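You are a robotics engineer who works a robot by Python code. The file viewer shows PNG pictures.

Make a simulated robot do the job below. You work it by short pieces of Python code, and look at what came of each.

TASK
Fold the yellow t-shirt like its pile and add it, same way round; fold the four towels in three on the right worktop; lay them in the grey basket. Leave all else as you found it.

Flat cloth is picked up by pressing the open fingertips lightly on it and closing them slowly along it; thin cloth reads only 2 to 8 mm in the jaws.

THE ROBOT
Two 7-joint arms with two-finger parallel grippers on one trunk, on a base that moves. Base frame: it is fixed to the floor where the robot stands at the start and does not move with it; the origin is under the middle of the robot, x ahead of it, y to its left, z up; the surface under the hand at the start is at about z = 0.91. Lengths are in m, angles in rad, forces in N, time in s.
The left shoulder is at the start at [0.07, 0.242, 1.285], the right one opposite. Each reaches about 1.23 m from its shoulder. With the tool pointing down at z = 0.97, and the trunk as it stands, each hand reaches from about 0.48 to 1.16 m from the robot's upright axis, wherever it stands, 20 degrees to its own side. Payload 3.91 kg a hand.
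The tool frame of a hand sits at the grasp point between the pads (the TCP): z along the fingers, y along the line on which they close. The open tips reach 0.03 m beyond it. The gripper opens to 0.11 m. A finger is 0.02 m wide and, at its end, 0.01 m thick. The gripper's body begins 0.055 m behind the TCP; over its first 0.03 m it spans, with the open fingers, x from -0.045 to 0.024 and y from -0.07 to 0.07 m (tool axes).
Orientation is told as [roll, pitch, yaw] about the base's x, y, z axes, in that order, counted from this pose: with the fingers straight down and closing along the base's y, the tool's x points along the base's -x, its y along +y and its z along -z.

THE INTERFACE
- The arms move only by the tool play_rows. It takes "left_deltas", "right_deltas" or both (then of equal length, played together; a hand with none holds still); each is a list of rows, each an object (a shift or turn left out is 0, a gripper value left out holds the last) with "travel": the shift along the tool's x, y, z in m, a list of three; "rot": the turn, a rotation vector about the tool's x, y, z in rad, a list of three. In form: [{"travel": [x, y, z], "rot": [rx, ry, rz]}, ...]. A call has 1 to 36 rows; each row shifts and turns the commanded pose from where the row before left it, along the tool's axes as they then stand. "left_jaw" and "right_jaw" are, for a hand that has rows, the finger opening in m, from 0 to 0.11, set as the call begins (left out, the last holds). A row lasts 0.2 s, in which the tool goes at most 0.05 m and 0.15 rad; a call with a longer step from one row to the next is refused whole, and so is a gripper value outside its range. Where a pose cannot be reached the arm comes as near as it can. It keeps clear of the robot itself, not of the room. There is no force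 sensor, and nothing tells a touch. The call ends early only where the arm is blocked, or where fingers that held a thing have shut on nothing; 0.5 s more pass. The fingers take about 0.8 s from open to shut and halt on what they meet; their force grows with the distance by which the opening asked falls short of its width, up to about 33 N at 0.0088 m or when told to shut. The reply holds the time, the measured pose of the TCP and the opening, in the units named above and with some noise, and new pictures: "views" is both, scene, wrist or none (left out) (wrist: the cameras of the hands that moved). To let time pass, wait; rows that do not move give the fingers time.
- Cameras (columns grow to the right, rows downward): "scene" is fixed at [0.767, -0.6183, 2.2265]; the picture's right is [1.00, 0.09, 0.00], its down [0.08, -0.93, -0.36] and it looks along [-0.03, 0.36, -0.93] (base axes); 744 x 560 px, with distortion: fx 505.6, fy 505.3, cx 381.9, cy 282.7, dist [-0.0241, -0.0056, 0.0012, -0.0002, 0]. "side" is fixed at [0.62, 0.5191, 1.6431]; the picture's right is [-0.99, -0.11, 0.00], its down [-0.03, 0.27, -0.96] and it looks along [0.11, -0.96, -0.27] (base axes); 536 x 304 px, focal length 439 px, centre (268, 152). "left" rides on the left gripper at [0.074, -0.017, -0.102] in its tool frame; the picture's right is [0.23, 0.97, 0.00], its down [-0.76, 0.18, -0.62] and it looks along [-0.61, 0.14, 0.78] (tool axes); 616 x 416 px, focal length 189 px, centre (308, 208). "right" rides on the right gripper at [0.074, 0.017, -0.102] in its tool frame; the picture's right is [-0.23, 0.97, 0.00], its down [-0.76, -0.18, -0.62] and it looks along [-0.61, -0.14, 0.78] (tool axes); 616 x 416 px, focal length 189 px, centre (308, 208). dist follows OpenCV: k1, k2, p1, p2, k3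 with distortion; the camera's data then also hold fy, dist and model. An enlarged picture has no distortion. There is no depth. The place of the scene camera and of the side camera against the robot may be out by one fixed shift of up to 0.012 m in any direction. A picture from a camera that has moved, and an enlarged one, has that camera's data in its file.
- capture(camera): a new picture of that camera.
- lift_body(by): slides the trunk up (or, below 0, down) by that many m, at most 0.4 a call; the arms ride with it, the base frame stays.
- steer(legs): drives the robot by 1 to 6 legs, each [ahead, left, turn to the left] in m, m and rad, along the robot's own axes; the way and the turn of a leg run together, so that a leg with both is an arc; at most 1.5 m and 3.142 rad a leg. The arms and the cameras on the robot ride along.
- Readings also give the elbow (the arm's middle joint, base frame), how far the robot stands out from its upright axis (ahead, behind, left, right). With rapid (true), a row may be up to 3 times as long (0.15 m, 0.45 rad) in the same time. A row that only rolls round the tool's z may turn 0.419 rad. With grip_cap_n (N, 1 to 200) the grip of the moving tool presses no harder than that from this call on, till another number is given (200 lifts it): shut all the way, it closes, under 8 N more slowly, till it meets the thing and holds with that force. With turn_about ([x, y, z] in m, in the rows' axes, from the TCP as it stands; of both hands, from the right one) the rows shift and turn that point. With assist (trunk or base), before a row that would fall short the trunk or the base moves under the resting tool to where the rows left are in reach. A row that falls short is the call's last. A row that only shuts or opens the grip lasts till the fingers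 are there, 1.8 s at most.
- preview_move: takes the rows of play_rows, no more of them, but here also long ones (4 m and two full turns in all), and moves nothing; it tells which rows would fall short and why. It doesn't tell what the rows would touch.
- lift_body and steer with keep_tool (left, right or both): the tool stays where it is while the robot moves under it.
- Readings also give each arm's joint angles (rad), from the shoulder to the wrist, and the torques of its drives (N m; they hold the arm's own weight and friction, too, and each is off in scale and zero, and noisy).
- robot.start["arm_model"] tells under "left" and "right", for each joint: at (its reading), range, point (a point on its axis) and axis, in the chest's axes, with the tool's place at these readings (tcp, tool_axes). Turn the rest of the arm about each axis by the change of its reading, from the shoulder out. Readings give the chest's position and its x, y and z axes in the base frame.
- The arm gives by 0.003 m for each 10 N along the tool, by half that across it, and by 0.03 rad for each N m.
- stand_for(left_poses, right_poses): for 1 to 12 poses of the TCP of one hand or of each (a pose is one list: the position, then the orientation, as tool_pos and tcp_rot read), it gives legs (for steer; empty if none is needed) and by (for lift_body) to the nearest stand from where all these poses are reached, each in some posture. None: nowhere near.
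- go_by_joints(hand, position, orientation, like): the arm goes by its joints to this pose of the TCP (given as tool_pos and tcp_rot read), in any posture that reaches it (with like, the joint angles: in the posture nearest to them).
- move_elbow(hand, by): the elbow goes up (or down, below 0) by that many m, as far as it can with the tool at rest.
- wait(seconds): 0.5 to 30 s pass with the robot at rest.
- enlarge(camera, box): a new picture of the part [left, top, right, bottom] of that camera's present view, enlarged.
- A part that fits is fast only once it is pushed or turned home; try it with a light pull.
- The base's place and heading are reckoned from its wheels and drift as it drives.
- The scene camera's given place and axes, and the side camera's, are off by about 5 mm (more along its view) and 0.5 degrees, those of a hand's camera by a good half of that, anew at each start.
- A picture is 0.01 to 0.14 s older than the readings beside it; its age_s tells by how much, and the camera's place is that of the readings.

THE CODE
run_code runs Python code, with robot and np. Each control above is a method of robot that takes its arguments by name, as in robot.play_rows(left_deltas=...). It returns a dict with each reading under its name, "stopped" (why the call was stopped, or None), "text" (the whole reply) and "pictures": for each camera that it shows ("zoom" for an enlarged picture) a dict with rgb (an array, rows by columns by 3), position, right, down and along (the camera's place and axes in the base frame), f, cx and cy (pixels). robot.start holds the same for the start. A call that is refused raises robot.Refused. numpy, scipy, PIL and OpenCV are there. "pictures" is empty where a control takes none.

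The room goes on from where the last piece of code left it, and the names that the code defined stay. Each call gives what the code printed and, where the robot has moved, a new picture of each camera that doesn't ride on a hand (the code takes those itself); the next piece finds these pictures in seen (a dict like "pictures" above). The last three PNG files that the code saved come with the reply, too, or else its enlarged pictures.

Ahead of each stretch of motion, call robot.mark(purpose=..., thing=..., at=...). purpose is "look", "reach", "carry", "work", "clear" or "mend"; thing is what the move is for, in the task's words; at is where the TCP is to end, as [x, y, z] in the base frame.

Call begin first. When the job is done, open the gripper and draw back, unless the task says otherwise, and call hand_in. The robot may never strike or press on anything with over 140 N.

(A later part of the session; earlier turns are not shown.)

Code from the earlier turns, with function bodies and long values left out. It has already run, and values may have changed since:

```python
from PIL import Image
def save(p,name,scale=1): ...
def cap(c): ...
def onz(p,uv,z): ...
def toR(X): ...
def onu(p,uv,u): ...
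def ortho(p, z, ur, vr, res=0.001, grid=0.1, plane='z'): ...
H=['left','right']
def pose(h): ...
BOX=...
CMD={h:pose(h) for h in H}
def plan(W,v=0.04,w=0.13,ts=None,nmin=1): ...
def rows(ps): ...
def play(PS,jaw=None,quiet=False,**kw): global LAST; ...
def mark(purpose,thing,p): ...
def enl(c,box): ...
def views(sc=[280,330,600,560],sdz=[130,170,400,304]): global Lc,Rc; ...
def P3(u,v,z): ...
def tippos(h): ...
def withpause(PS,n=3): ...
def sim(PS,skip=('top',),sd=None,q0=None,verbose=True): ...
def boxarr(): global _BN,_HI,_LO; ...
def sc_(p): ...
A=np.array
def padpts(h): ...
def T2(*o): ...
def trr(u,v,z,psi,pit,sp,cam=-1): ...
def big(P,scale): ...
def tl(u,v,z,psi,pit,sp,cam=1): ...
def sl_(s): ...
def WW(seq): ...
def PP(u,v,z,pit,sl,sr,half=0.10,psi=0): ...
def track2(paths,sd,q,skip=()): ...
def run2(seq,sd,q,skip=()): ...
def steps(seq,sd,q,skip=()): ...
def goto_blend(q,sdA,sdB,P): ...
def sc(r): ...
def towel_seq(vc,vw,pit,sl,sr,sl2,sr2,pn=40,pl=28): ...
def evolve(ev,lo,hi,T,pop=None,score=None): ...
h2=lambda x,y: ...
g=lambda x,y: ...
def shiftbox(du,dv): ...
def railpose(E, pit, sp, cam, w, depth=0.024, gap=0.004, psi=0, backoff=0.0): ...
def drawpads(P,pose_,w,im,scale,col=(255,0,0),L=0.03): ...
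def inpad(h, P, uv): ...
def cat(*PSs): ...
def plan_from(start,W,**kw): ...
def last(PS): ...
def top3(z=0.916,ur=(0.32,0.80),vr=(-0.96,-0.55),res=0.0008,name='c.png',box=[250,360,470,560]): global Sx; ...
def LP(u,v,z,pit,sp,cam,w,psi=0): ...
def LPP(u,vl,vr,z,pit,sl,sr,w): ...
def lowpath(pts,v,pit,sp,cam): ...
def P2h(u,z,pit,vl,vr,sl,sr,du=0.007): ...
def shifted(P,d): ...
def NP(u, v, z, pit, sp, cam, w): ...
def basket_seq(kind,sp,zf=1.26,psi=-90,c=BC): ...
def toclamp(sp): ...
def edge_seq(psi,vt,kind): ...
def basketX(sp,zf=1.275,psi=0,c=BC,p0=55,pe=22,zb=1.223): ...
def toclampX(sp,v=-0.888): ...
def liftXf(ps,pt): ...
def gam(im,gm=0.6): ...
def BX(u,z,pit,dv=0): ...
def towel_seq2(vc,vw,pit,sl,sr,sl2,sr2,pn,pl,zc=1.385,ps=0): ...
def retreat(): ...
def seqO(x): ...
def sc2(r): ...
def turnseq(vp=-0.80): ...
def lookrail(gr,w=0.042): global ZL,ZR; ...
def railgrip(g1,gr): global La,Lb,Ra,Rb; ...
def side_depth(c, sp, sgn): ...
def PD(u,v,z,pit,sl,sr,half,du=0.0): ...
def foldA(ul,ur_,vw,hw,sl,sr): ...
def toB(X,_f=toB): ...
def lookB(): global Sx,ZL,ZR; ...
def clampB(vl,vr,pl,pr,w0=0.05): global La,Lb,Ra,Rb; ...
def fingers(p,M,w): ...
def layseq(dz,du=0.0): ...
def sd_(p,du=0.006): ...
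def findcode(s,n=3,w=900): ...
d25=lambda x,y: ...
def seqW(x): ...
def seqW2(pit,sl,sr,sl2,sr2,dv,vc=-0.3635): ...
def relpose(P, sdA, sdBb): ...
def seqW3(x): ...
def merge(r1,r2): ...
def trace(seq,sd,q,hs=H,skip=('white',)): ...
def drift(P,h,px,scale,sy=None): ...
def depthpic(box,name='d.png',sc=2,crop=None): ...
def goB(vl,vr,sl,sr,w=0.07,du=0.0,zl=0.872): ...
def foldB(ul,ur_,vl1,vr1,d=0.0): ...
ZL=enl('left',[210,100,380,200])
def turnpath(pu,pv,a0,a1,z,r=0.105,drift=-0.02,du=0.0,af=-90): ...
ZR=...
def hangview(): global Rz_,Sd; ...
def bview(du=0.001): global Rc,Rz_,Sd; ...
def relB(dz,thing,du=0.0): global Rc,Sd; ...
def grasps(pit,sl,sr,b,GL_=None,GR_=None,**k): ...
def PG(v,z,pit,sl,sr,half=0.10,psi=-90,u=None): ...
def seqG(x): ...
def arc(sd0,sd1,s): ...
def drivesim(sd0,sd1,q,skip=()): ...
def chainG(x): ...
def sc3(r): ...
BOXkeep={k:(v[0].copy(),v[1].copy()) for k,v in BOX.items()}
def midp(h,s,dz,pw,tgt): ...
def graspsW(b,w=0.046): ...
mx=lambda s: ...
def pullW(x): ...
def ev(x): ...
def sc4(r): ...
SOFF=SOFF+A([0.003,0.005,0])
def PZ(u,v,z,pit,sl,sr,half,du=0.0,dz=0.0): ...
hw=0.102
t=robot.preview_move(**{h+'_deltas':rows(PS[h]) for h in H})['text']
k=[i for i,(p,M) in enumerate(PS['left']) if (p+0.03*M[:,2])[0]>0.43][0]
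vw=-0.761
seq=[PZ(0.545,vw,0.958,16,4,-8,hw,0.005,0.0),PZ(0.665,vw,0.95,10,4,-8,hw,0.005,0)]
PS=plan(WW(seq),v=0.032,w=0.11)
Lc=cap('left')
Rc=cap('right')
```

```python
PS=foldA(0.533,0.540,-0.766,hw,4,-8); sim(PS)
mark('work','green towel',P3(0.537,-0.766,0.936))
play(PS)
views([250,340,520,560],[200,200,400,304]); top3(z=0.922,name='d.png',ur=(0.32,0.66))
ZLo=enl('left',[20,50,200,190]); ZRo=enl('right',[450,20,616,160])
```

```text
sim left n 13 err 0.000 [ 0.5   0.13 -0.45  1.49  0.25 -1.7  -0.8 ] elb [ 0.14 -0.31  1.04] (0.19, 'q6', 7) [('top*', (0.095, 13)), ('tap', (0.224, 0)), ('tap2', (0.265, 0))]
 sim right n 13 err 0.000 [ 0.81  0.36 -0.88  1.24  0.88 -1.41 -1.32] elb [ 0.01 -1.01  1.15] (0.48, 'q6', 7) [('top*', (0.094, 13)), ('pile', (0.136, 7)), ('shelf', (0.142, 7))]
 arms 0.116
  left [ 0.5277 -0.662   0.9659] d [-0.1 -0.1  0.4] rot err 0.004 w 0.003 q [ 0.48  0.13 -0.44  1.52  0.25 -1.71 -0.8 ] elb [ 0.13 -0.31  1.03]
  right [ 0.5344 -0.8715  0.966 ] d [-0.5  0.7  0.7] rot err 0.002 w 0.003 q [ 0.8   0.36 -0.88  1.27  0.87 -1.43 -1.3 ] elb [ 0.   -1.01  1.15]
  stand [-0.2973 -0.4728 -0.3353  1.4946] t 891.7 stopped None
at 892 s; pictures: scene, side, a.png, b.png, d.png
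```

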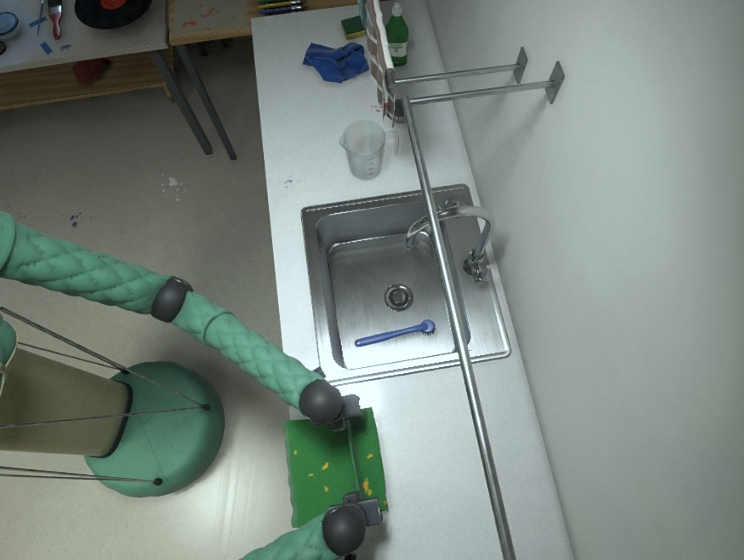

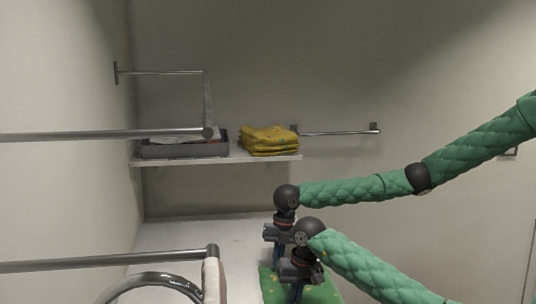

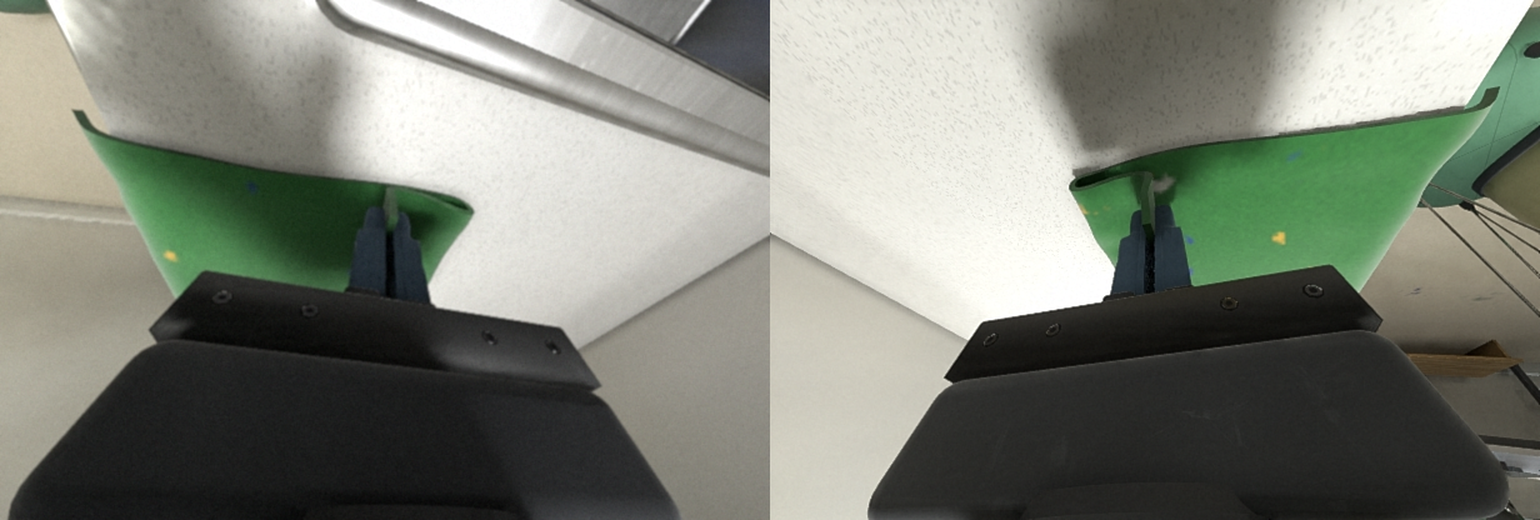

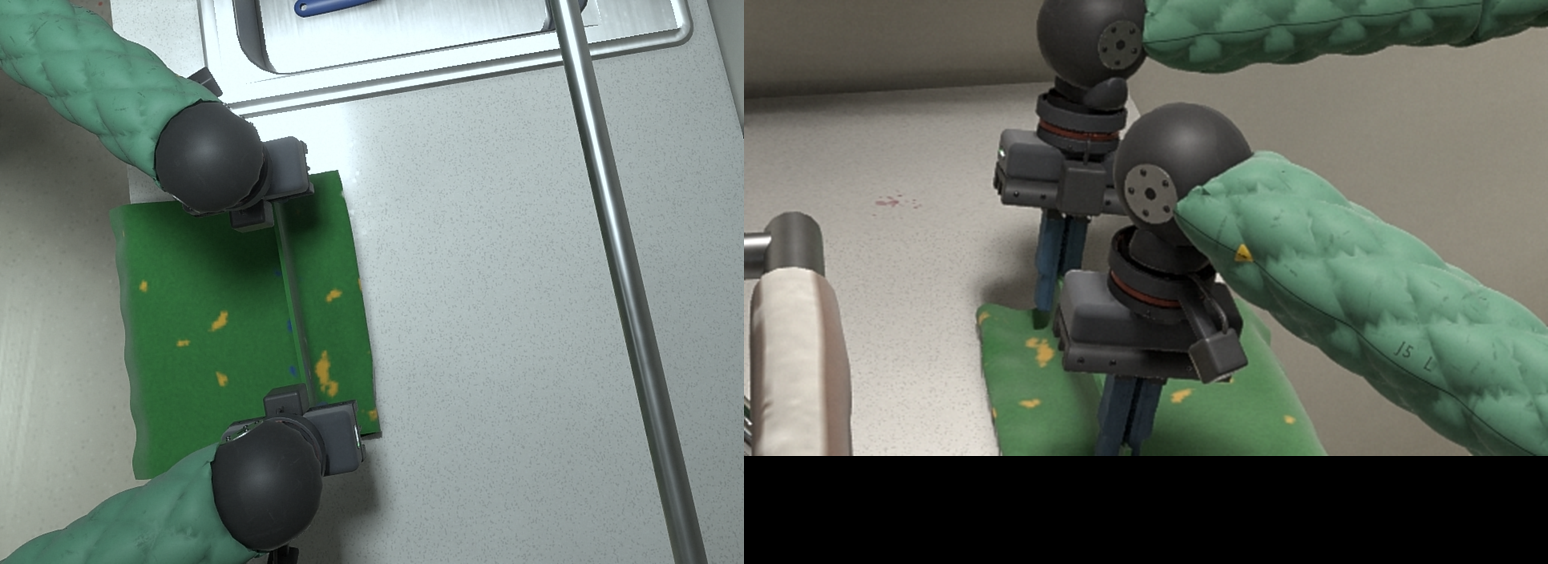

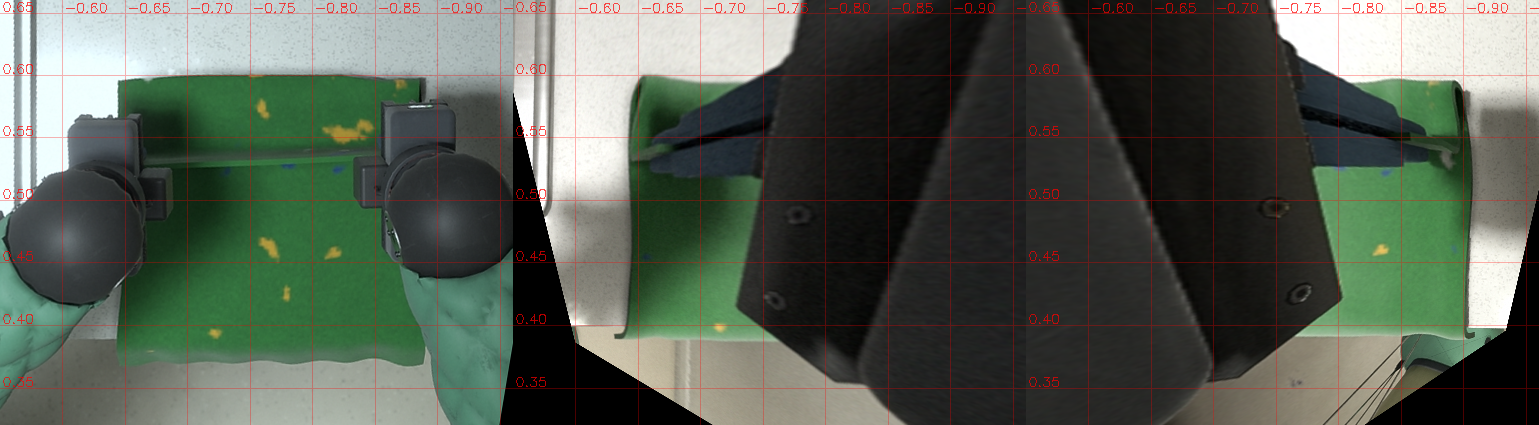

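```python
DU=-0.006
PS=goB(-0.664,-0.873,6,0,0.075,DU,0.866); sim(PS)
t=robot.preview_move(**{h+'_deltas':rows(PS[h]) for h in H})['text']; print(t)
if 'every row' in t:
    mark('reach','green towel',P3(0.378,-0.768,0.915))
    play(PS,jaw=0.075)
    lookB()
```

```text
sim left n 15 err 0.000 [ 0.1   0.28 -0.84  1.82 -0.85 -1.17 -0.24] elb [-0.03 -0.18  0.97] (0.27, 'q6', 4) [('top*', (0.095, 3)), ('tap', (0.307, 3)), ('tap2', (0.356, 0))]
 sim right n 15 err 0.000 [ 0.1   0.59 -0.64  1.81 -0.21 -0.47 -0.77] elb [-0.32 -1.02  1.04] (0.57, 'q6', 4) [('top*', (0.094, 3)), ('shelf', (0.154, 4)), ('pile', (0.154, 4))]
 arms 0.105
every row is in reach
  left [ 0.3329 -0.6591  0.9114] d [ 2.6  1.8 -0.5] rot err 0.004 w 0.0751 q [ 0.09  0.28 -0.82  1.82 -0.85 -1.15 -0.25] elb [-0.04 -0.17  0.97]
  right [ 0.3326 -0.8714  0.9124] d [2.4 1.6 0.4] rot err 0.003 w 0.0748 q [ 0.1   0.57 -0.64  1.82 -0.22 -0.47 -0.77] elb [-0.33 -1.01  1.04]
  stand [-0.2974 -0.4727 -0.3353  1.4954] t 896.6 stopped None
at 897 s; pictures: scene, side, a.png, b.png
```

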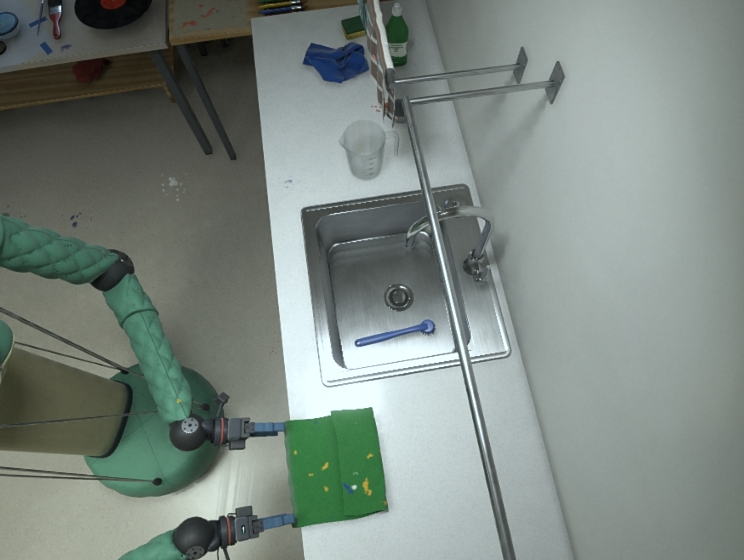

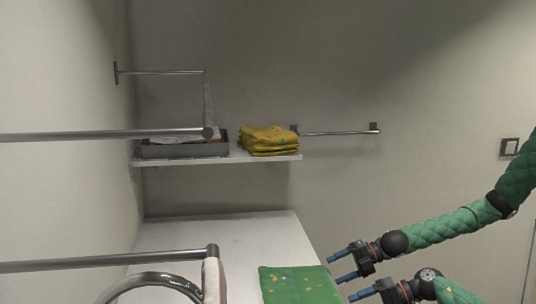

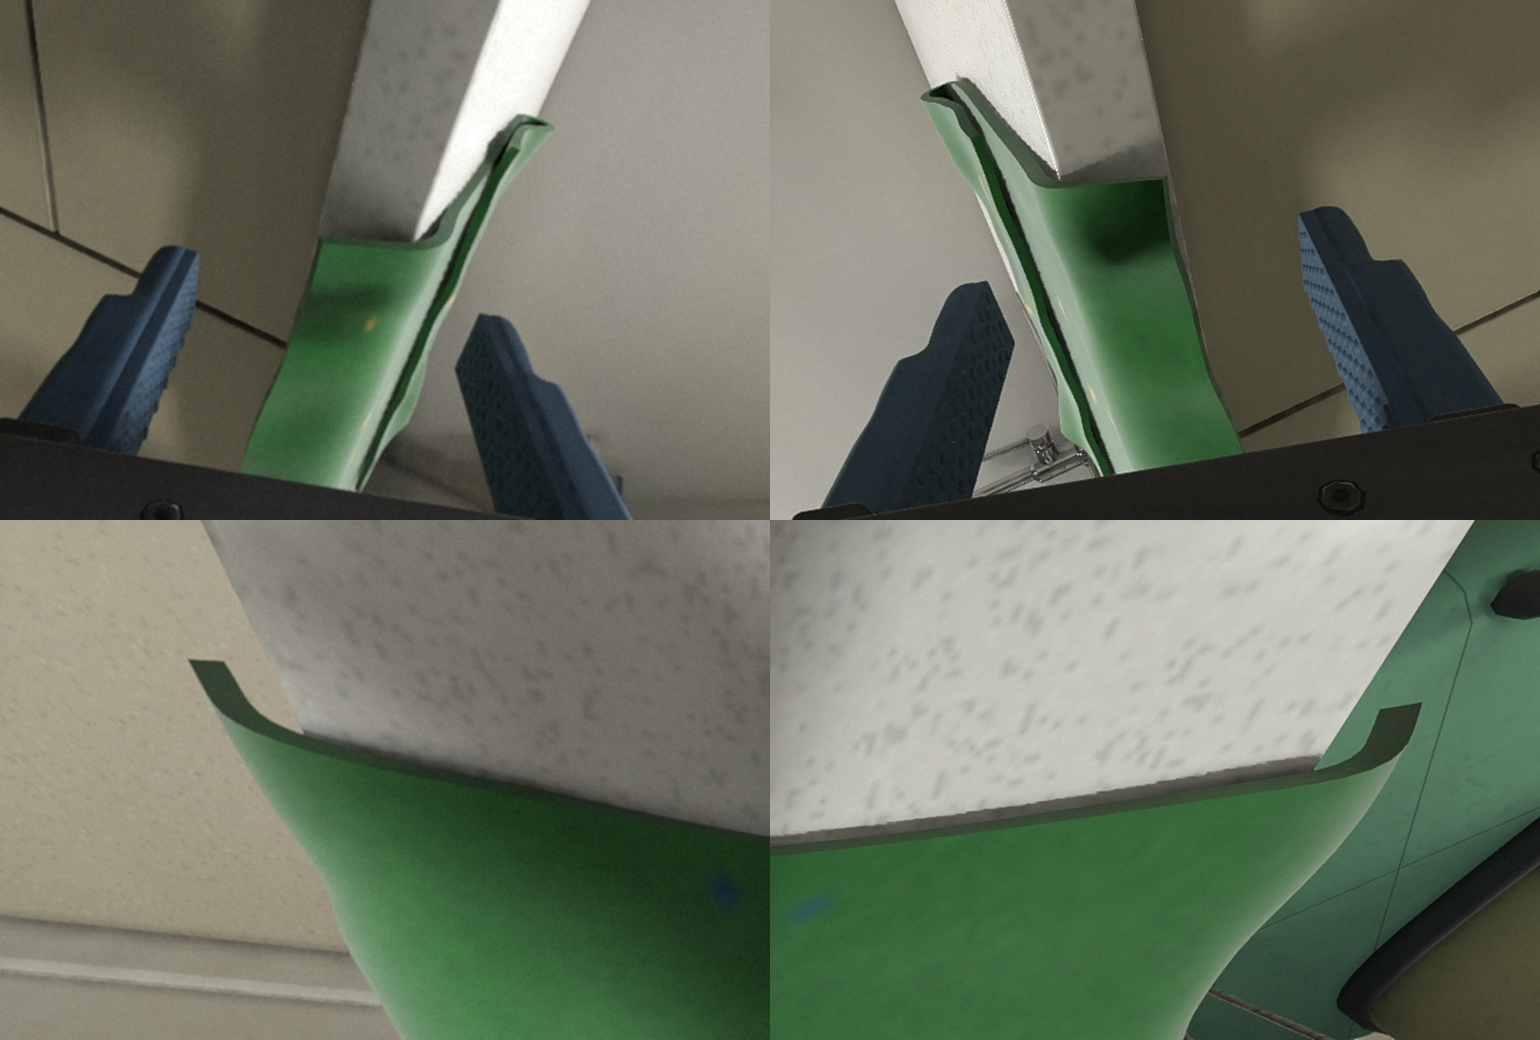

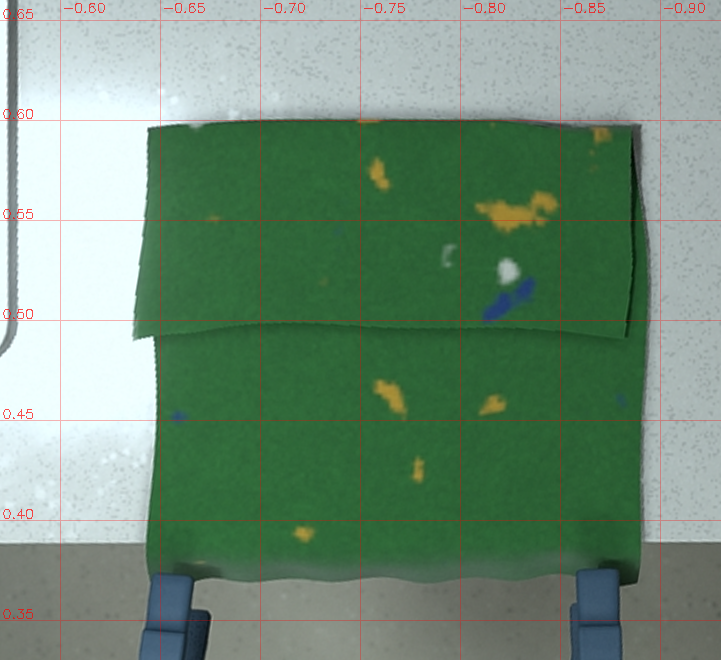

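```python
print('BL',T2((ZL,g(319,240)),(ZLo,g(206,660-520))),'BR',T2((ZR,g(1165-770,178)),(ZRo,g(1400-770,706-520))))
print('edge',T2((ZL,g(414,240)),(ZLo,g(303,733-520))),T2((ZR,g(1059-770,176)),(ZRo,g(1321-770,757-520))))
print('left edge line',[onu(ZL,g(*p),0.368).round(3) for p in ((319,240),(303,300),(280,365),(255,430))])
print('right edge line',[onu(ZR,g(p[0]-770,p[1]),0.368).round(3) for p in ((1165,178),(1172,250),(1195,310),(1212,380))])
print([ (h,sorted(padpts(h).values(),key=lambda X:X[2])[0].round(3)) for h in H])
```

```text
BL (array([ 0.365, -0.644,  0.887]), array([0.0006, 0.0006])) BR (array([ 0.366, -0.896,  0.89 ]), array([0.0003, 0.0003]))
edge (array([ 0.388, -0.645,  0.908]), array([0.0004, 0.0004])) (array([ 0.388, -0.898,  0.91 ]), array([0.0005, 0.0005]))
left edge line [array([ 0.368, -0.647,  0.886]), array([ 0.368, -0.667,  0.886]), array([ 0.368, -0.695,  0.883]), array([ 0.368, -0.731,  0.878])]
right edge line [array([ 0.368, -0.895,  0.889]), array([ 0.368, -0.877,  0.892]), array([ 0.368, -0.857,  0.889]), array([ 0.368, -0.832,  0.889])]
[('left', array([ 0.347, -0.652,  0.865])), ('right', array([ 0.347, -0.861,  0.867]))]
at 897 s; pictures: none, as the robot has not moved
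```

```python
pth=[(0.371,0.868),(0.379,0.877),(0.377,0.893),(0.372,0.904)]
clampB(-0.667,-0.877,pth,pth)
depthpic([255,405,335,540],'b.png',1.6,(250,900))
```

```text
left [ 0.3505 -0.6624  0.9324] d [ 2.8  1.5 -1. ] rot err 0.002 w 0.0029 q [ 0.11  0.28 -0.8   1.84 -0.81 -1.16 -0.3 ] elb [-0.03 -0.18  0.97]
  right [ 0.35   -0.8748  0.9329] d [ 2.5  2.2 -0.5] rot err 0.003 w 0.0029 q [ 0.15  0.59 -0.66  1.82 -0.18 -0.51 -0.78] elb [-0.31 -1.03  1.04]
  stand [-0.2973 -0.4728 -0.3353  1.4954] t 901.1 stopped None
left [ 0.3754 -0.667   0.9222]
right [ 0.3754 -0.877   0.9222]
at 901 s; pictures: scene, side, a.png, b.png
```

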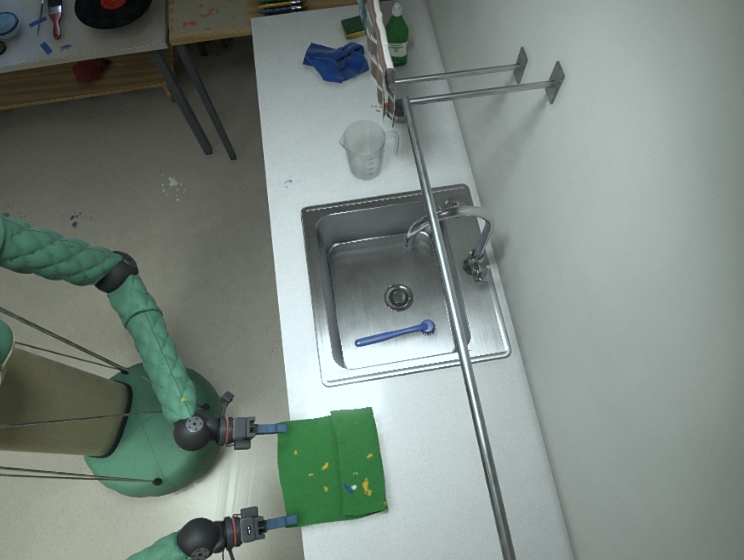

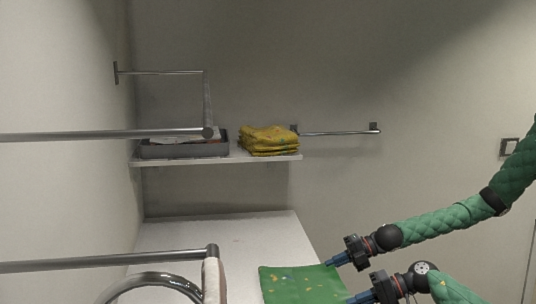

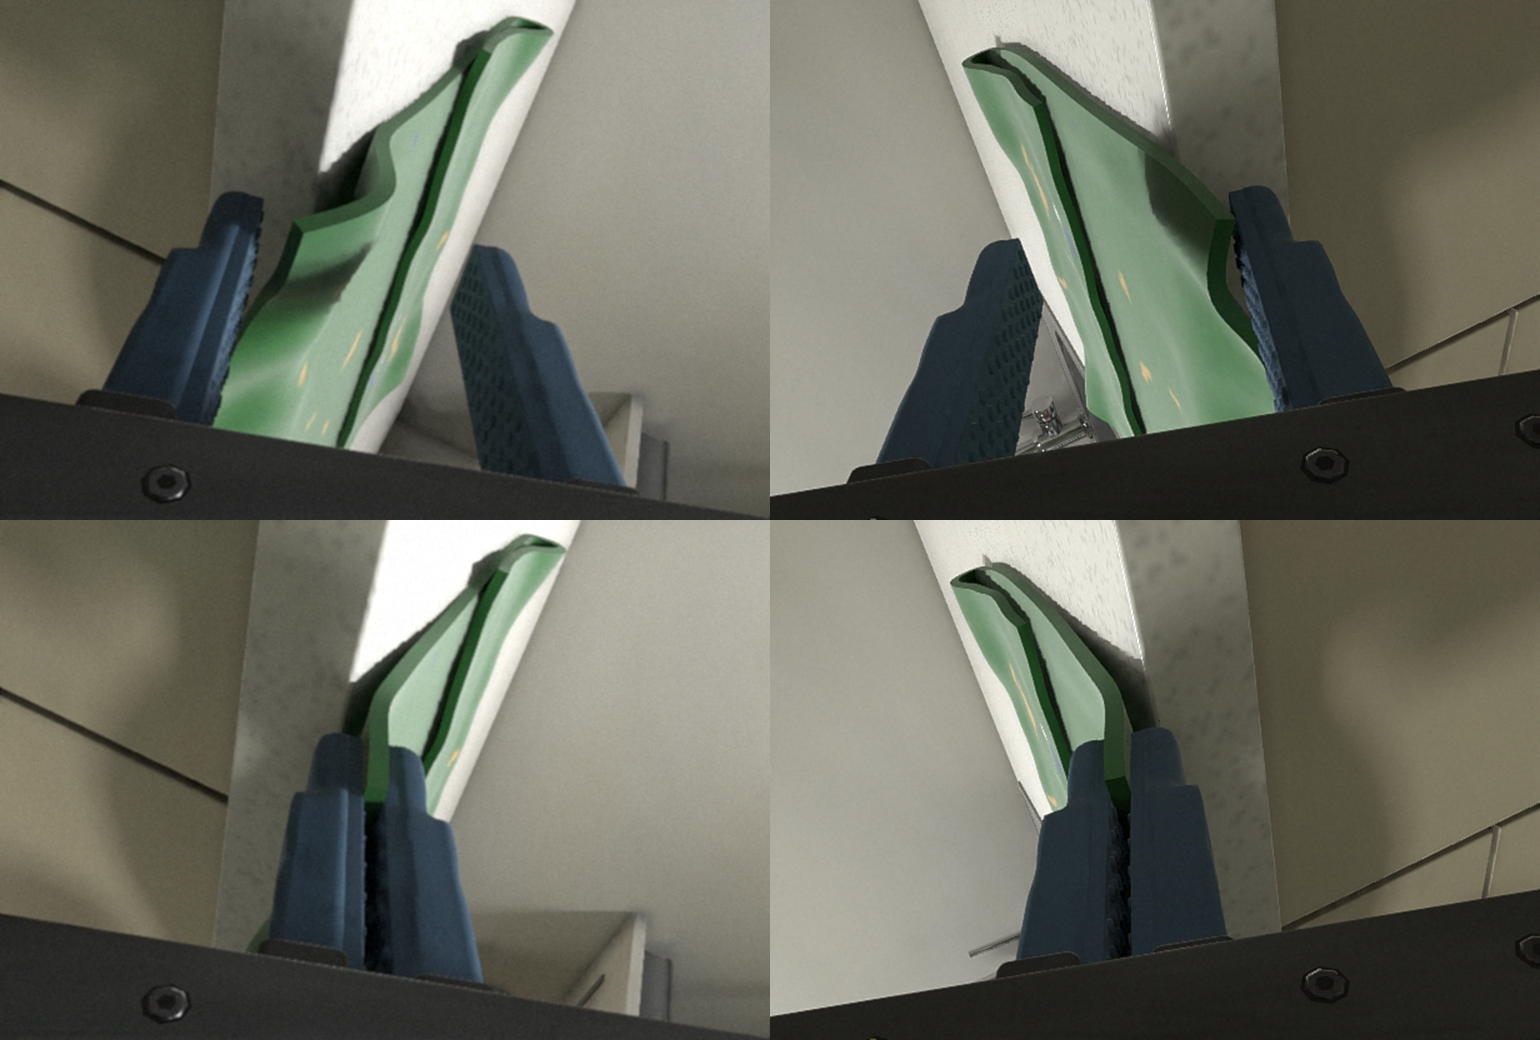

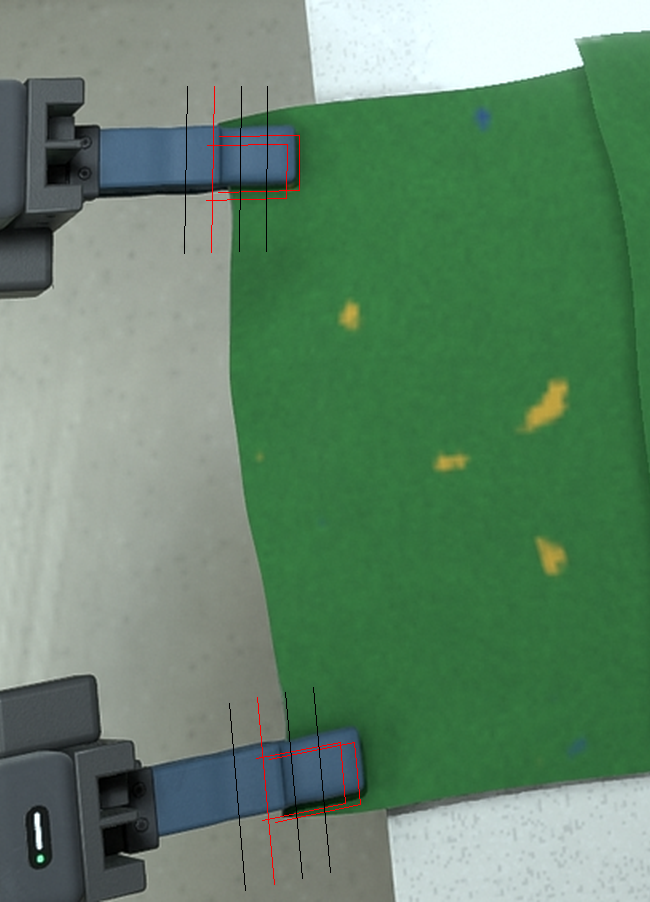

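```python
SOFF=SOFF+A([0,-0.004,0])
PS=foldB(0.553,0.553,-0.667,-0.878,-0.005); sim(PS)
mark('work','green towel',P3(0.555,-0.772,0.944))
play(PS)
ZL=enl('left',[210,100,380,200]); ZR=enl('right',[255,100,425,200])
Image.fromarray(gam(np.hstack([big(ZL,1.25),big(ZR,1.25)]))).save('a.png')
Lc=cap('left');Rc=cap('right'); top3(z=0.925,name='d.png',ur=(0.42,0.66))
```

```text
sim left n 16 err 0.000 [ 0.59  0.05 -0.31  1.29  0.37 -1.86 -0.89] elb [ 0.17 -0.36  1.06] (0.14, 'q6', 14) [('top*', (0.097, 0)), ('tap', (0.268, 16)), ('tap2', (0.313, 16))]
 sim right n 16 err 0.000 [ 0.97  0.25 -1.03  1.    0.87 -1.64 -1.31] elb [ 0.09 -0.97  1.21] (0.37, 'q6', 16) [('top*', (0.098, 0)), ('shelf', (0.152, 10)), ('pile', (0.154, 12))]
 arms 0.099
  left [ 0.5584 -0.6613  0.9723] d [ 2.3  2.5 -1.4] rot err 0.004 w 0.0029 q [ 0.58  0.08 -0.34  1.32  0.41 -1.86 -0.87] elb [ 0.17 -0.35  1.06]
  right [ 0.558  -0.874   0.9737] d [ 1.8  2.4 -0.1] rot err 0.008 w 0.0029 q [ 0.95  0.25 -1.    1.04  0.84 -1.66 -1.3 ] elb [ 0.08 -0.97  1.2 ]
  stand [-0.2973 -0.4728 -0.3353  1.4955] t 904.8 stopped None
at 905 s; pictures: scene, side, a.png, d.png
```

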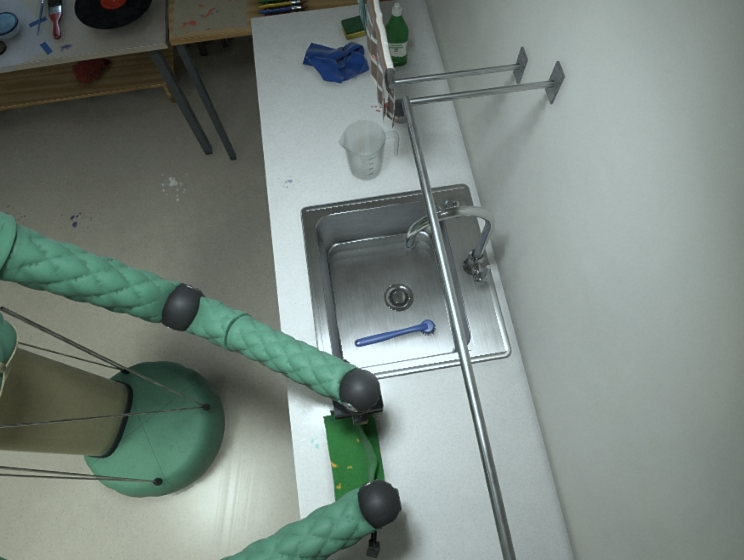

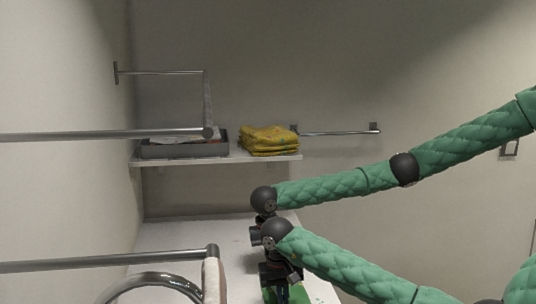

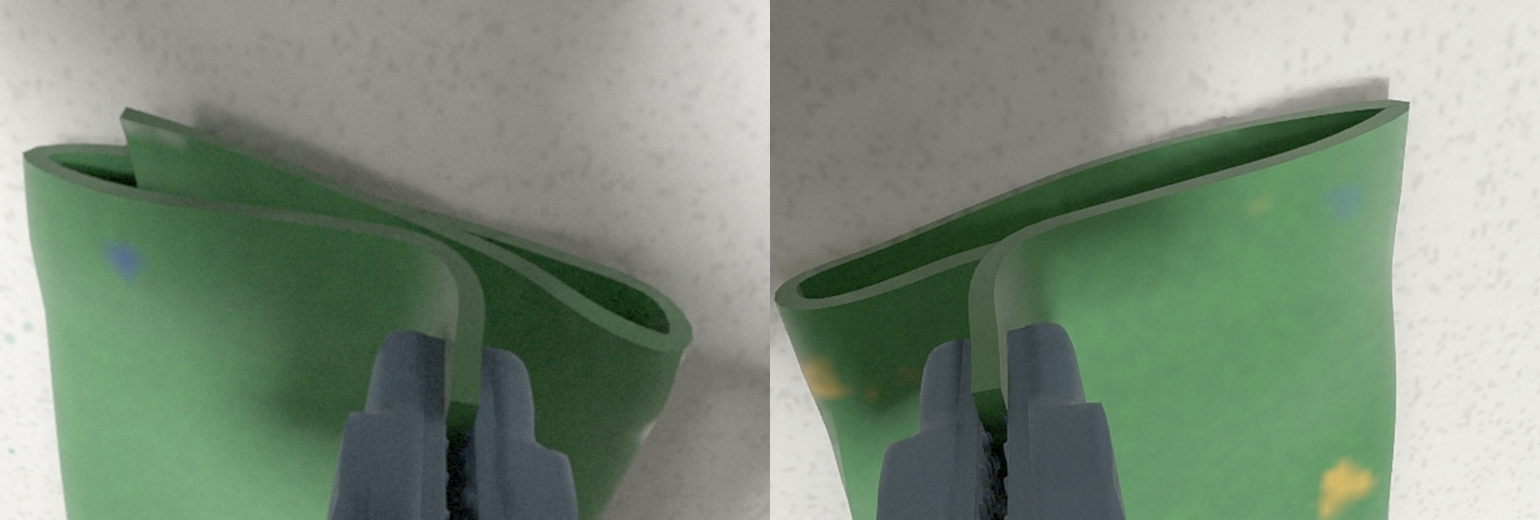

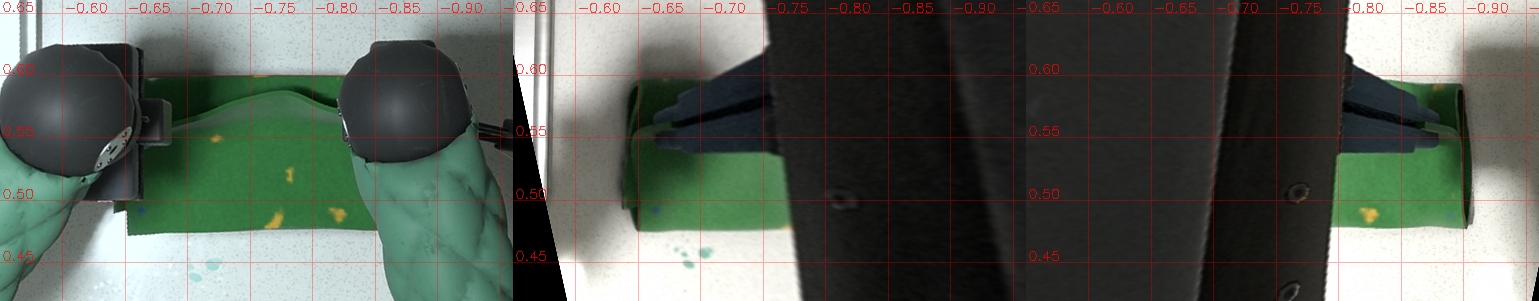

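```python
vp=-0.829; pu=0.535
W={'left':[shifted(CMD['left'],(0.009,0,0.02)),tl(0.535,-0.615,1.01,0,14,4),tl(0.465,-0.515,1.08,0,45,0),tl(0.425,-0.435,1.14,0,70,0)],
   'right':[shifted(CMD['right'],(0.009,0,0.014)),trr(0.55,-0.857,0.966,0,-3,2),trr(0.539,vp-0.004,0.958,0,0,0),trr(pu,vp,0.945,0,0,0)]}
PS=withpause(plan(W,v=0.035,w=0.12),2); sim(PS)
mark('reach','green towel',P3(pu,vp,0.95))
play(PS,jaw={'left':0.06,'right':0.056})
Lc=cap('left');Rc=cap('right'); top3(z=0.928,name='d.png',ur=(0.42,0.66))
ZR=enl('right',[190,0,470,240]); save(ZR,'a.png',1.5)
zc=0.9215
P0=plan({'right':[trr(pu,vp,zc,0,0,0)]},v=0.012)
P1=plan_from(last(P0),{'right':turnpath(pu,vp,0,-93,zc,drift=-0.012,du=-0.007,af=-93)},v=0.015,w=0.1)
sim(cat(P0,P1)); print(robot.preview_move(right_deltas=rows(cat(P0,P1)['right']))['text'])
```

```text
sim left n 16 err 0.000 [ 0.06  0.59 -0.49  2.32 -0.47 -1.36 -0.55] elb [ 0.01 -0.02  1.04] (0.14, 'q6', 3) [('top*', (0.107, 2)), ('tap', (0.263, 3)), ('rail', (0.301, 4))]
 sim right n 16 err 0.000 [ 0.88  0.28 -0.98  1.19  0.83 -1.6  -1.22] elb [ 0.06 -0.98  1.17] (0.35, 'q6', 6) [('top*', (0.106, 0)), ('pile', (0.162, 4)), ('shelf', (0.167, 3))]
 arms 0.099
  left [ 0.3996 -0.4324  1.1486] d [ 2.8  2.6 -1.7] rot err 0.004 w 0.0598 q [ 0.04  0.58 -0.45  2.33 -0.46 -1.34 -0.57] elb [-0.01 -0.02  1.03]
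  right [ 0.5357 -0.8273  0.9751] d [0.7 1.7 0.1] rot err 0.006 w 0.0559 q [ 0.88  0.28 -0.97  1.2   0.82 -1.62 -1.21] elb [ 0.05 -0.98  1.18]
  stand [-0.2973 -0.4727 -0.3353  1.495 ] t 909.9 stopped None
 sim right n 20 err 0.000 [ 0.54  0.17 -0.7   1.52  0.47 -1.83  0.42] elb [-0.04 -0.89  1.05] (0.18, 'q6', 20) [('top*', (0.092, 20)), ('pile', (0.194, 0)), ('shelf', (0.195, 0))]
 arms 0.219
every row is in reach
at 910 s; pictures: scene, side, d.png, a.png
```

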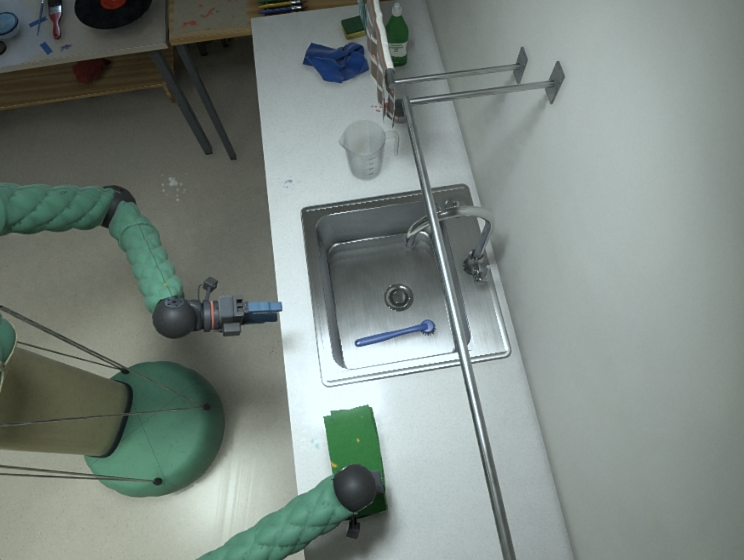

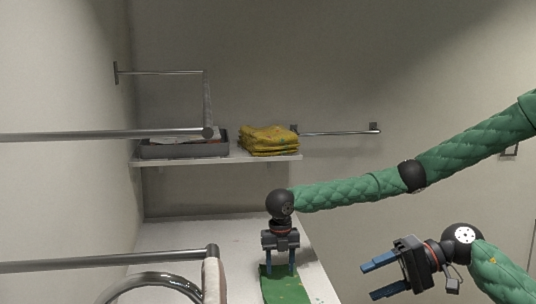

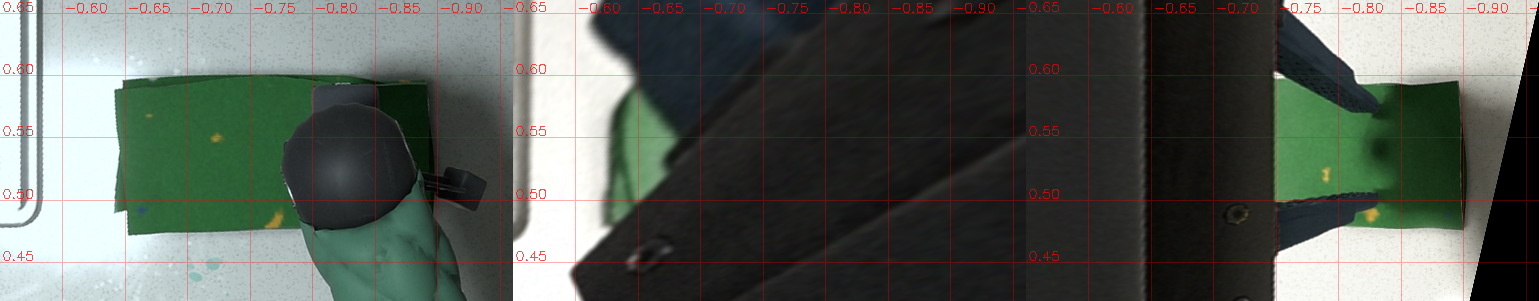

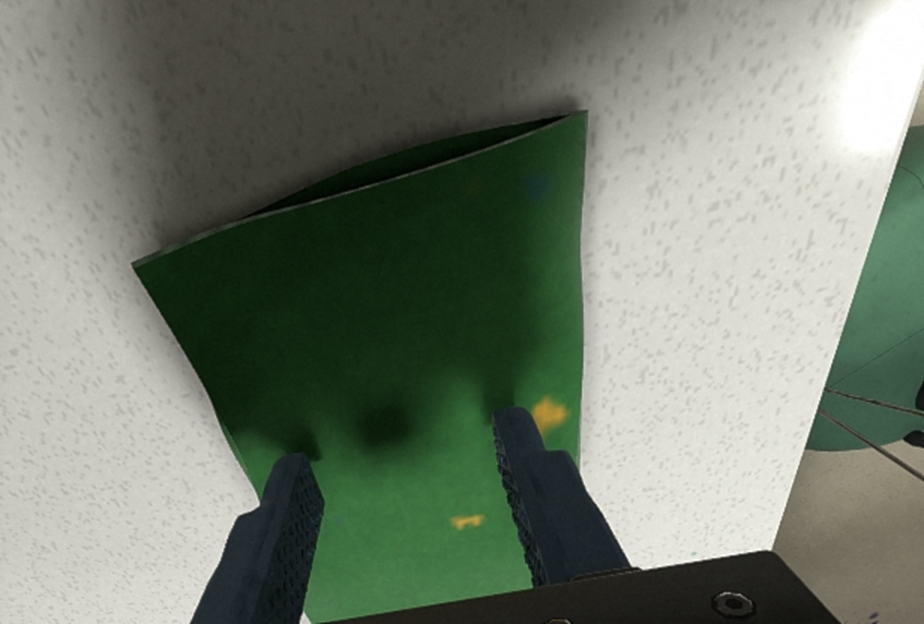

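```python
mark('work','green towel',(0.423,-0.73,zc+0.03))
play(P0,quiet=True); dz=(pose('right')[0]-CMD['right'][0])[2]; print('dz',dz)
if 0.0008<dz<0.004:
    play(P1)
    views(); top3(z=0.92)
```

```text
dz 0.0010000000000000009
  left [ 0.3992 -0.4325  1.149 ] d [ 2.4  2.5 -1.3] rot err 0.006 w 0.0598 q [ 0.04  0.58 -0.46  2.33 -0.46 -1.34 -0.58] elb [-0.01 -0.02  1.03]
  right [ 0.4235 -0.7283  0.9524] d [0.3 2.2 0.9] rot err 0.006 w 0.0559 q [ 0.54  0.17 -0.7   1.53  0.47 -1.83  0.43] elb [-0.05 -0.89  1.05]
  stand [-0.2973 -0.4728 -0.3353  1.4948] t 914.7 stopped None
at 915 s; pictures: scene, side, a.png, b.png, c.png
```

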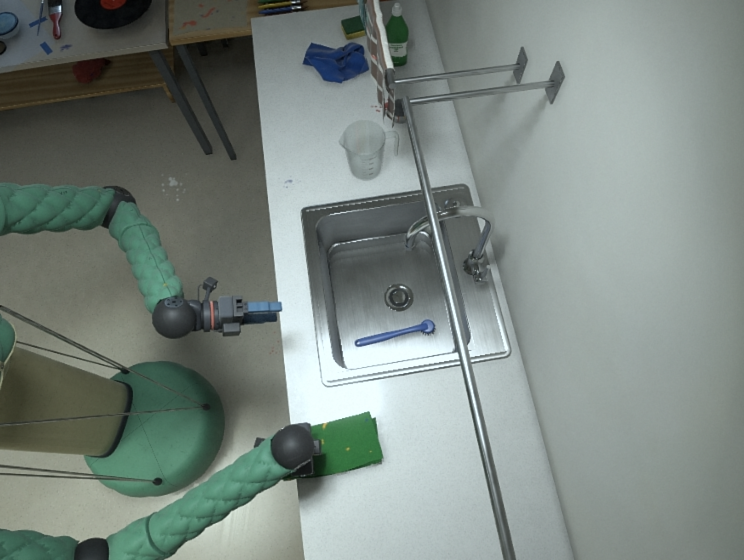

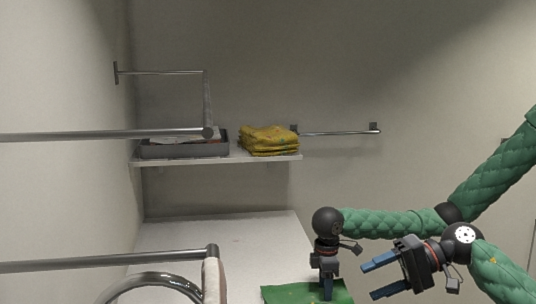

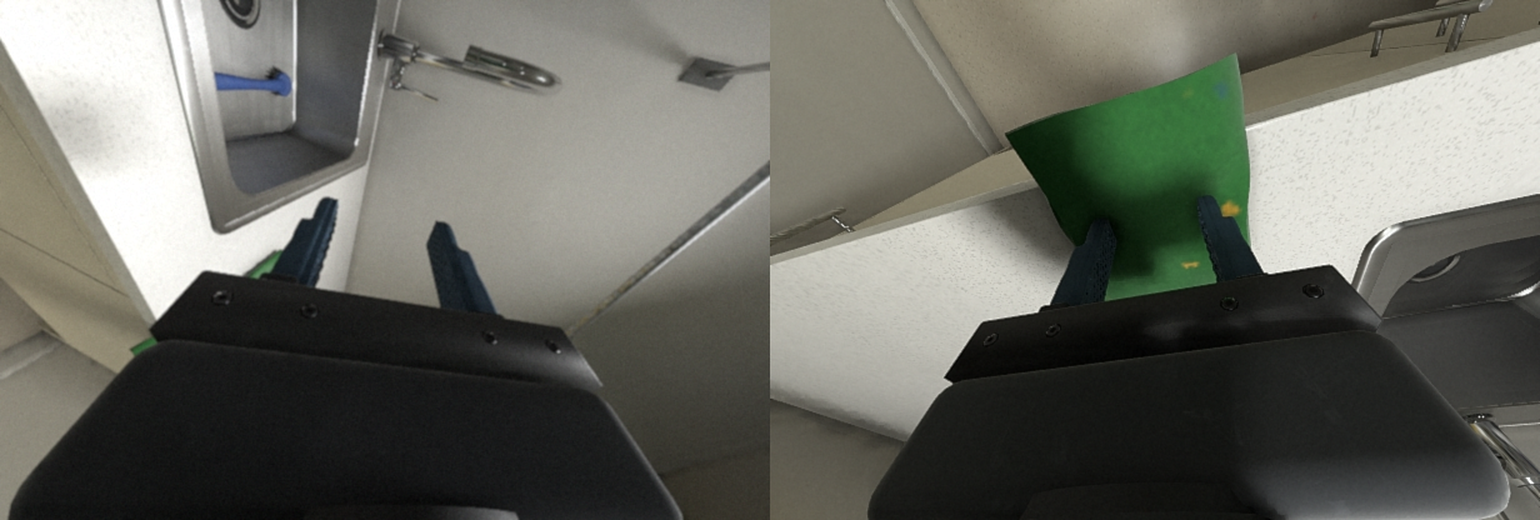

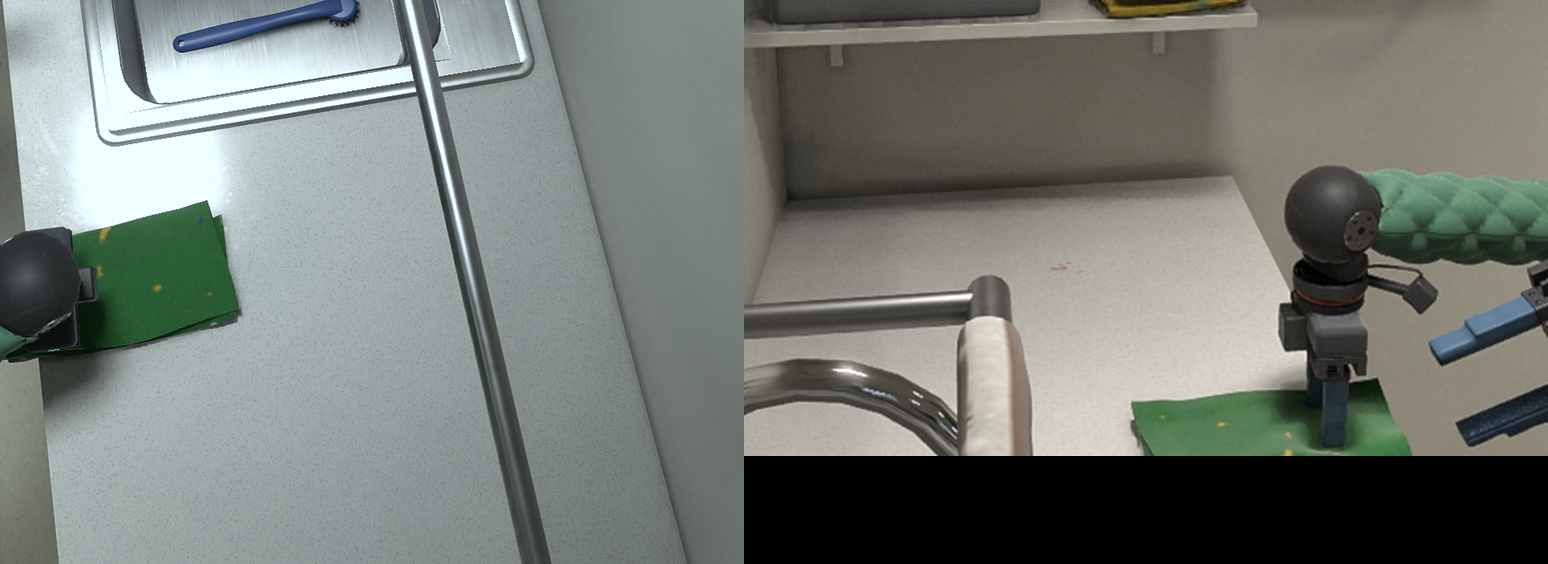

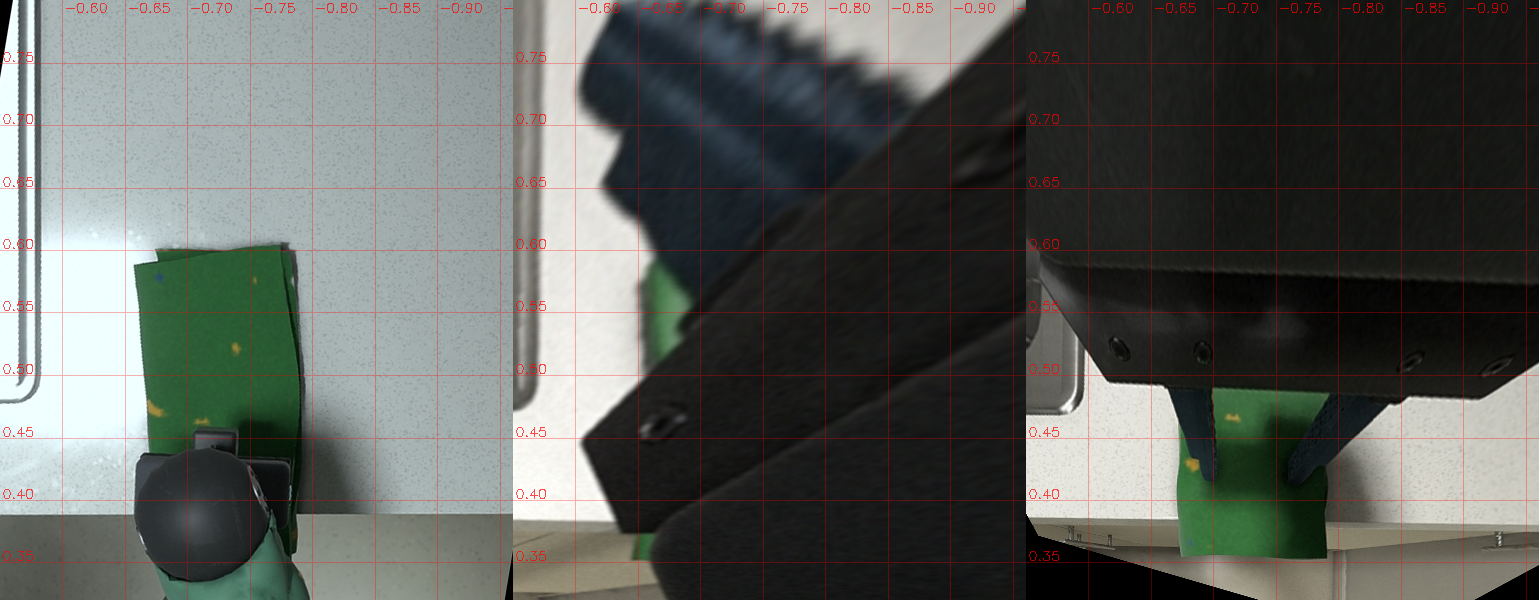

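```python
vk=-0.733; DU=-0.007
W={'right':[trr(0.421,-0.731,0.962,-90,0,0),trr(0.385+DU,vk,0.985,-50,28,3),trr(0.345+DU,vk,0.965,-12,56,6),LP(0.325+DU,vk,0.905,66,7,-1,0.075,1),LP(0.338+DU,vk,0.875,68,7,-1,0.075,1)]}
PS=plan(W,v=0.03,w=0.13); q=sim(PS)
t=robot.preview_move(right_deltas=rows(PS['right']))['text']; print(t)
if 'every row' in t:
    mark('reach','green towel',(0.353,vk,0.92))
    play({'right':PS['right'][:3]},quiet=True)
    play({'right':PS['right'][2:]},jaw=0.075)
    ZR=enl('right',[200,80,440,270]); Image.fromarray(gam(big(ZR,1.5))).save('a.png')
    Sx=sc_(enl('scene',[230,380,400,500])); Image.fromarray(gam(ortho(Sx,0.922,(0.30,0.64),(-0.85,-0.58),0.0004,0.05))).save('b.png')
```

```text
sim right n 19 err 0.000 [ 0.63  0.65 -1.5   1.89 -0.57 -1.05 -0.  ] elb [-0.15 -1.09  1.13] (0.11, 'q6', 5) [('top*', (0.092, 0)), ('wallR', (0.205, 17)), ('grail', (0.219, 16))]
 arms 0.110
every row is in reach
  left [ 0.3992 -0.4331  1.149 ] d [ 2.4  1.9 -1.3] rot err 0.004 w 0.0598 q [ 0.04  0.58 -0.45  2.32 -0.46 -1.34 -0.58] elb [-0.01 -0.02  1.03]
  right [ 0.3192 -0.728   0.9205] d [ 1.8  1.5 -0.4] rot err 0.007 w 0.075 q [ 0.63  0.64 -1.5   1.89 -0.57 -1.06 -0.01] elb [-0.15 -1.09  1.13]
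  stand [-0.2973 -0.4728 -0.3353  1.4947] t 920.1 stopped None
at 920 s; pictures: scene, side, a.png, b.png
```

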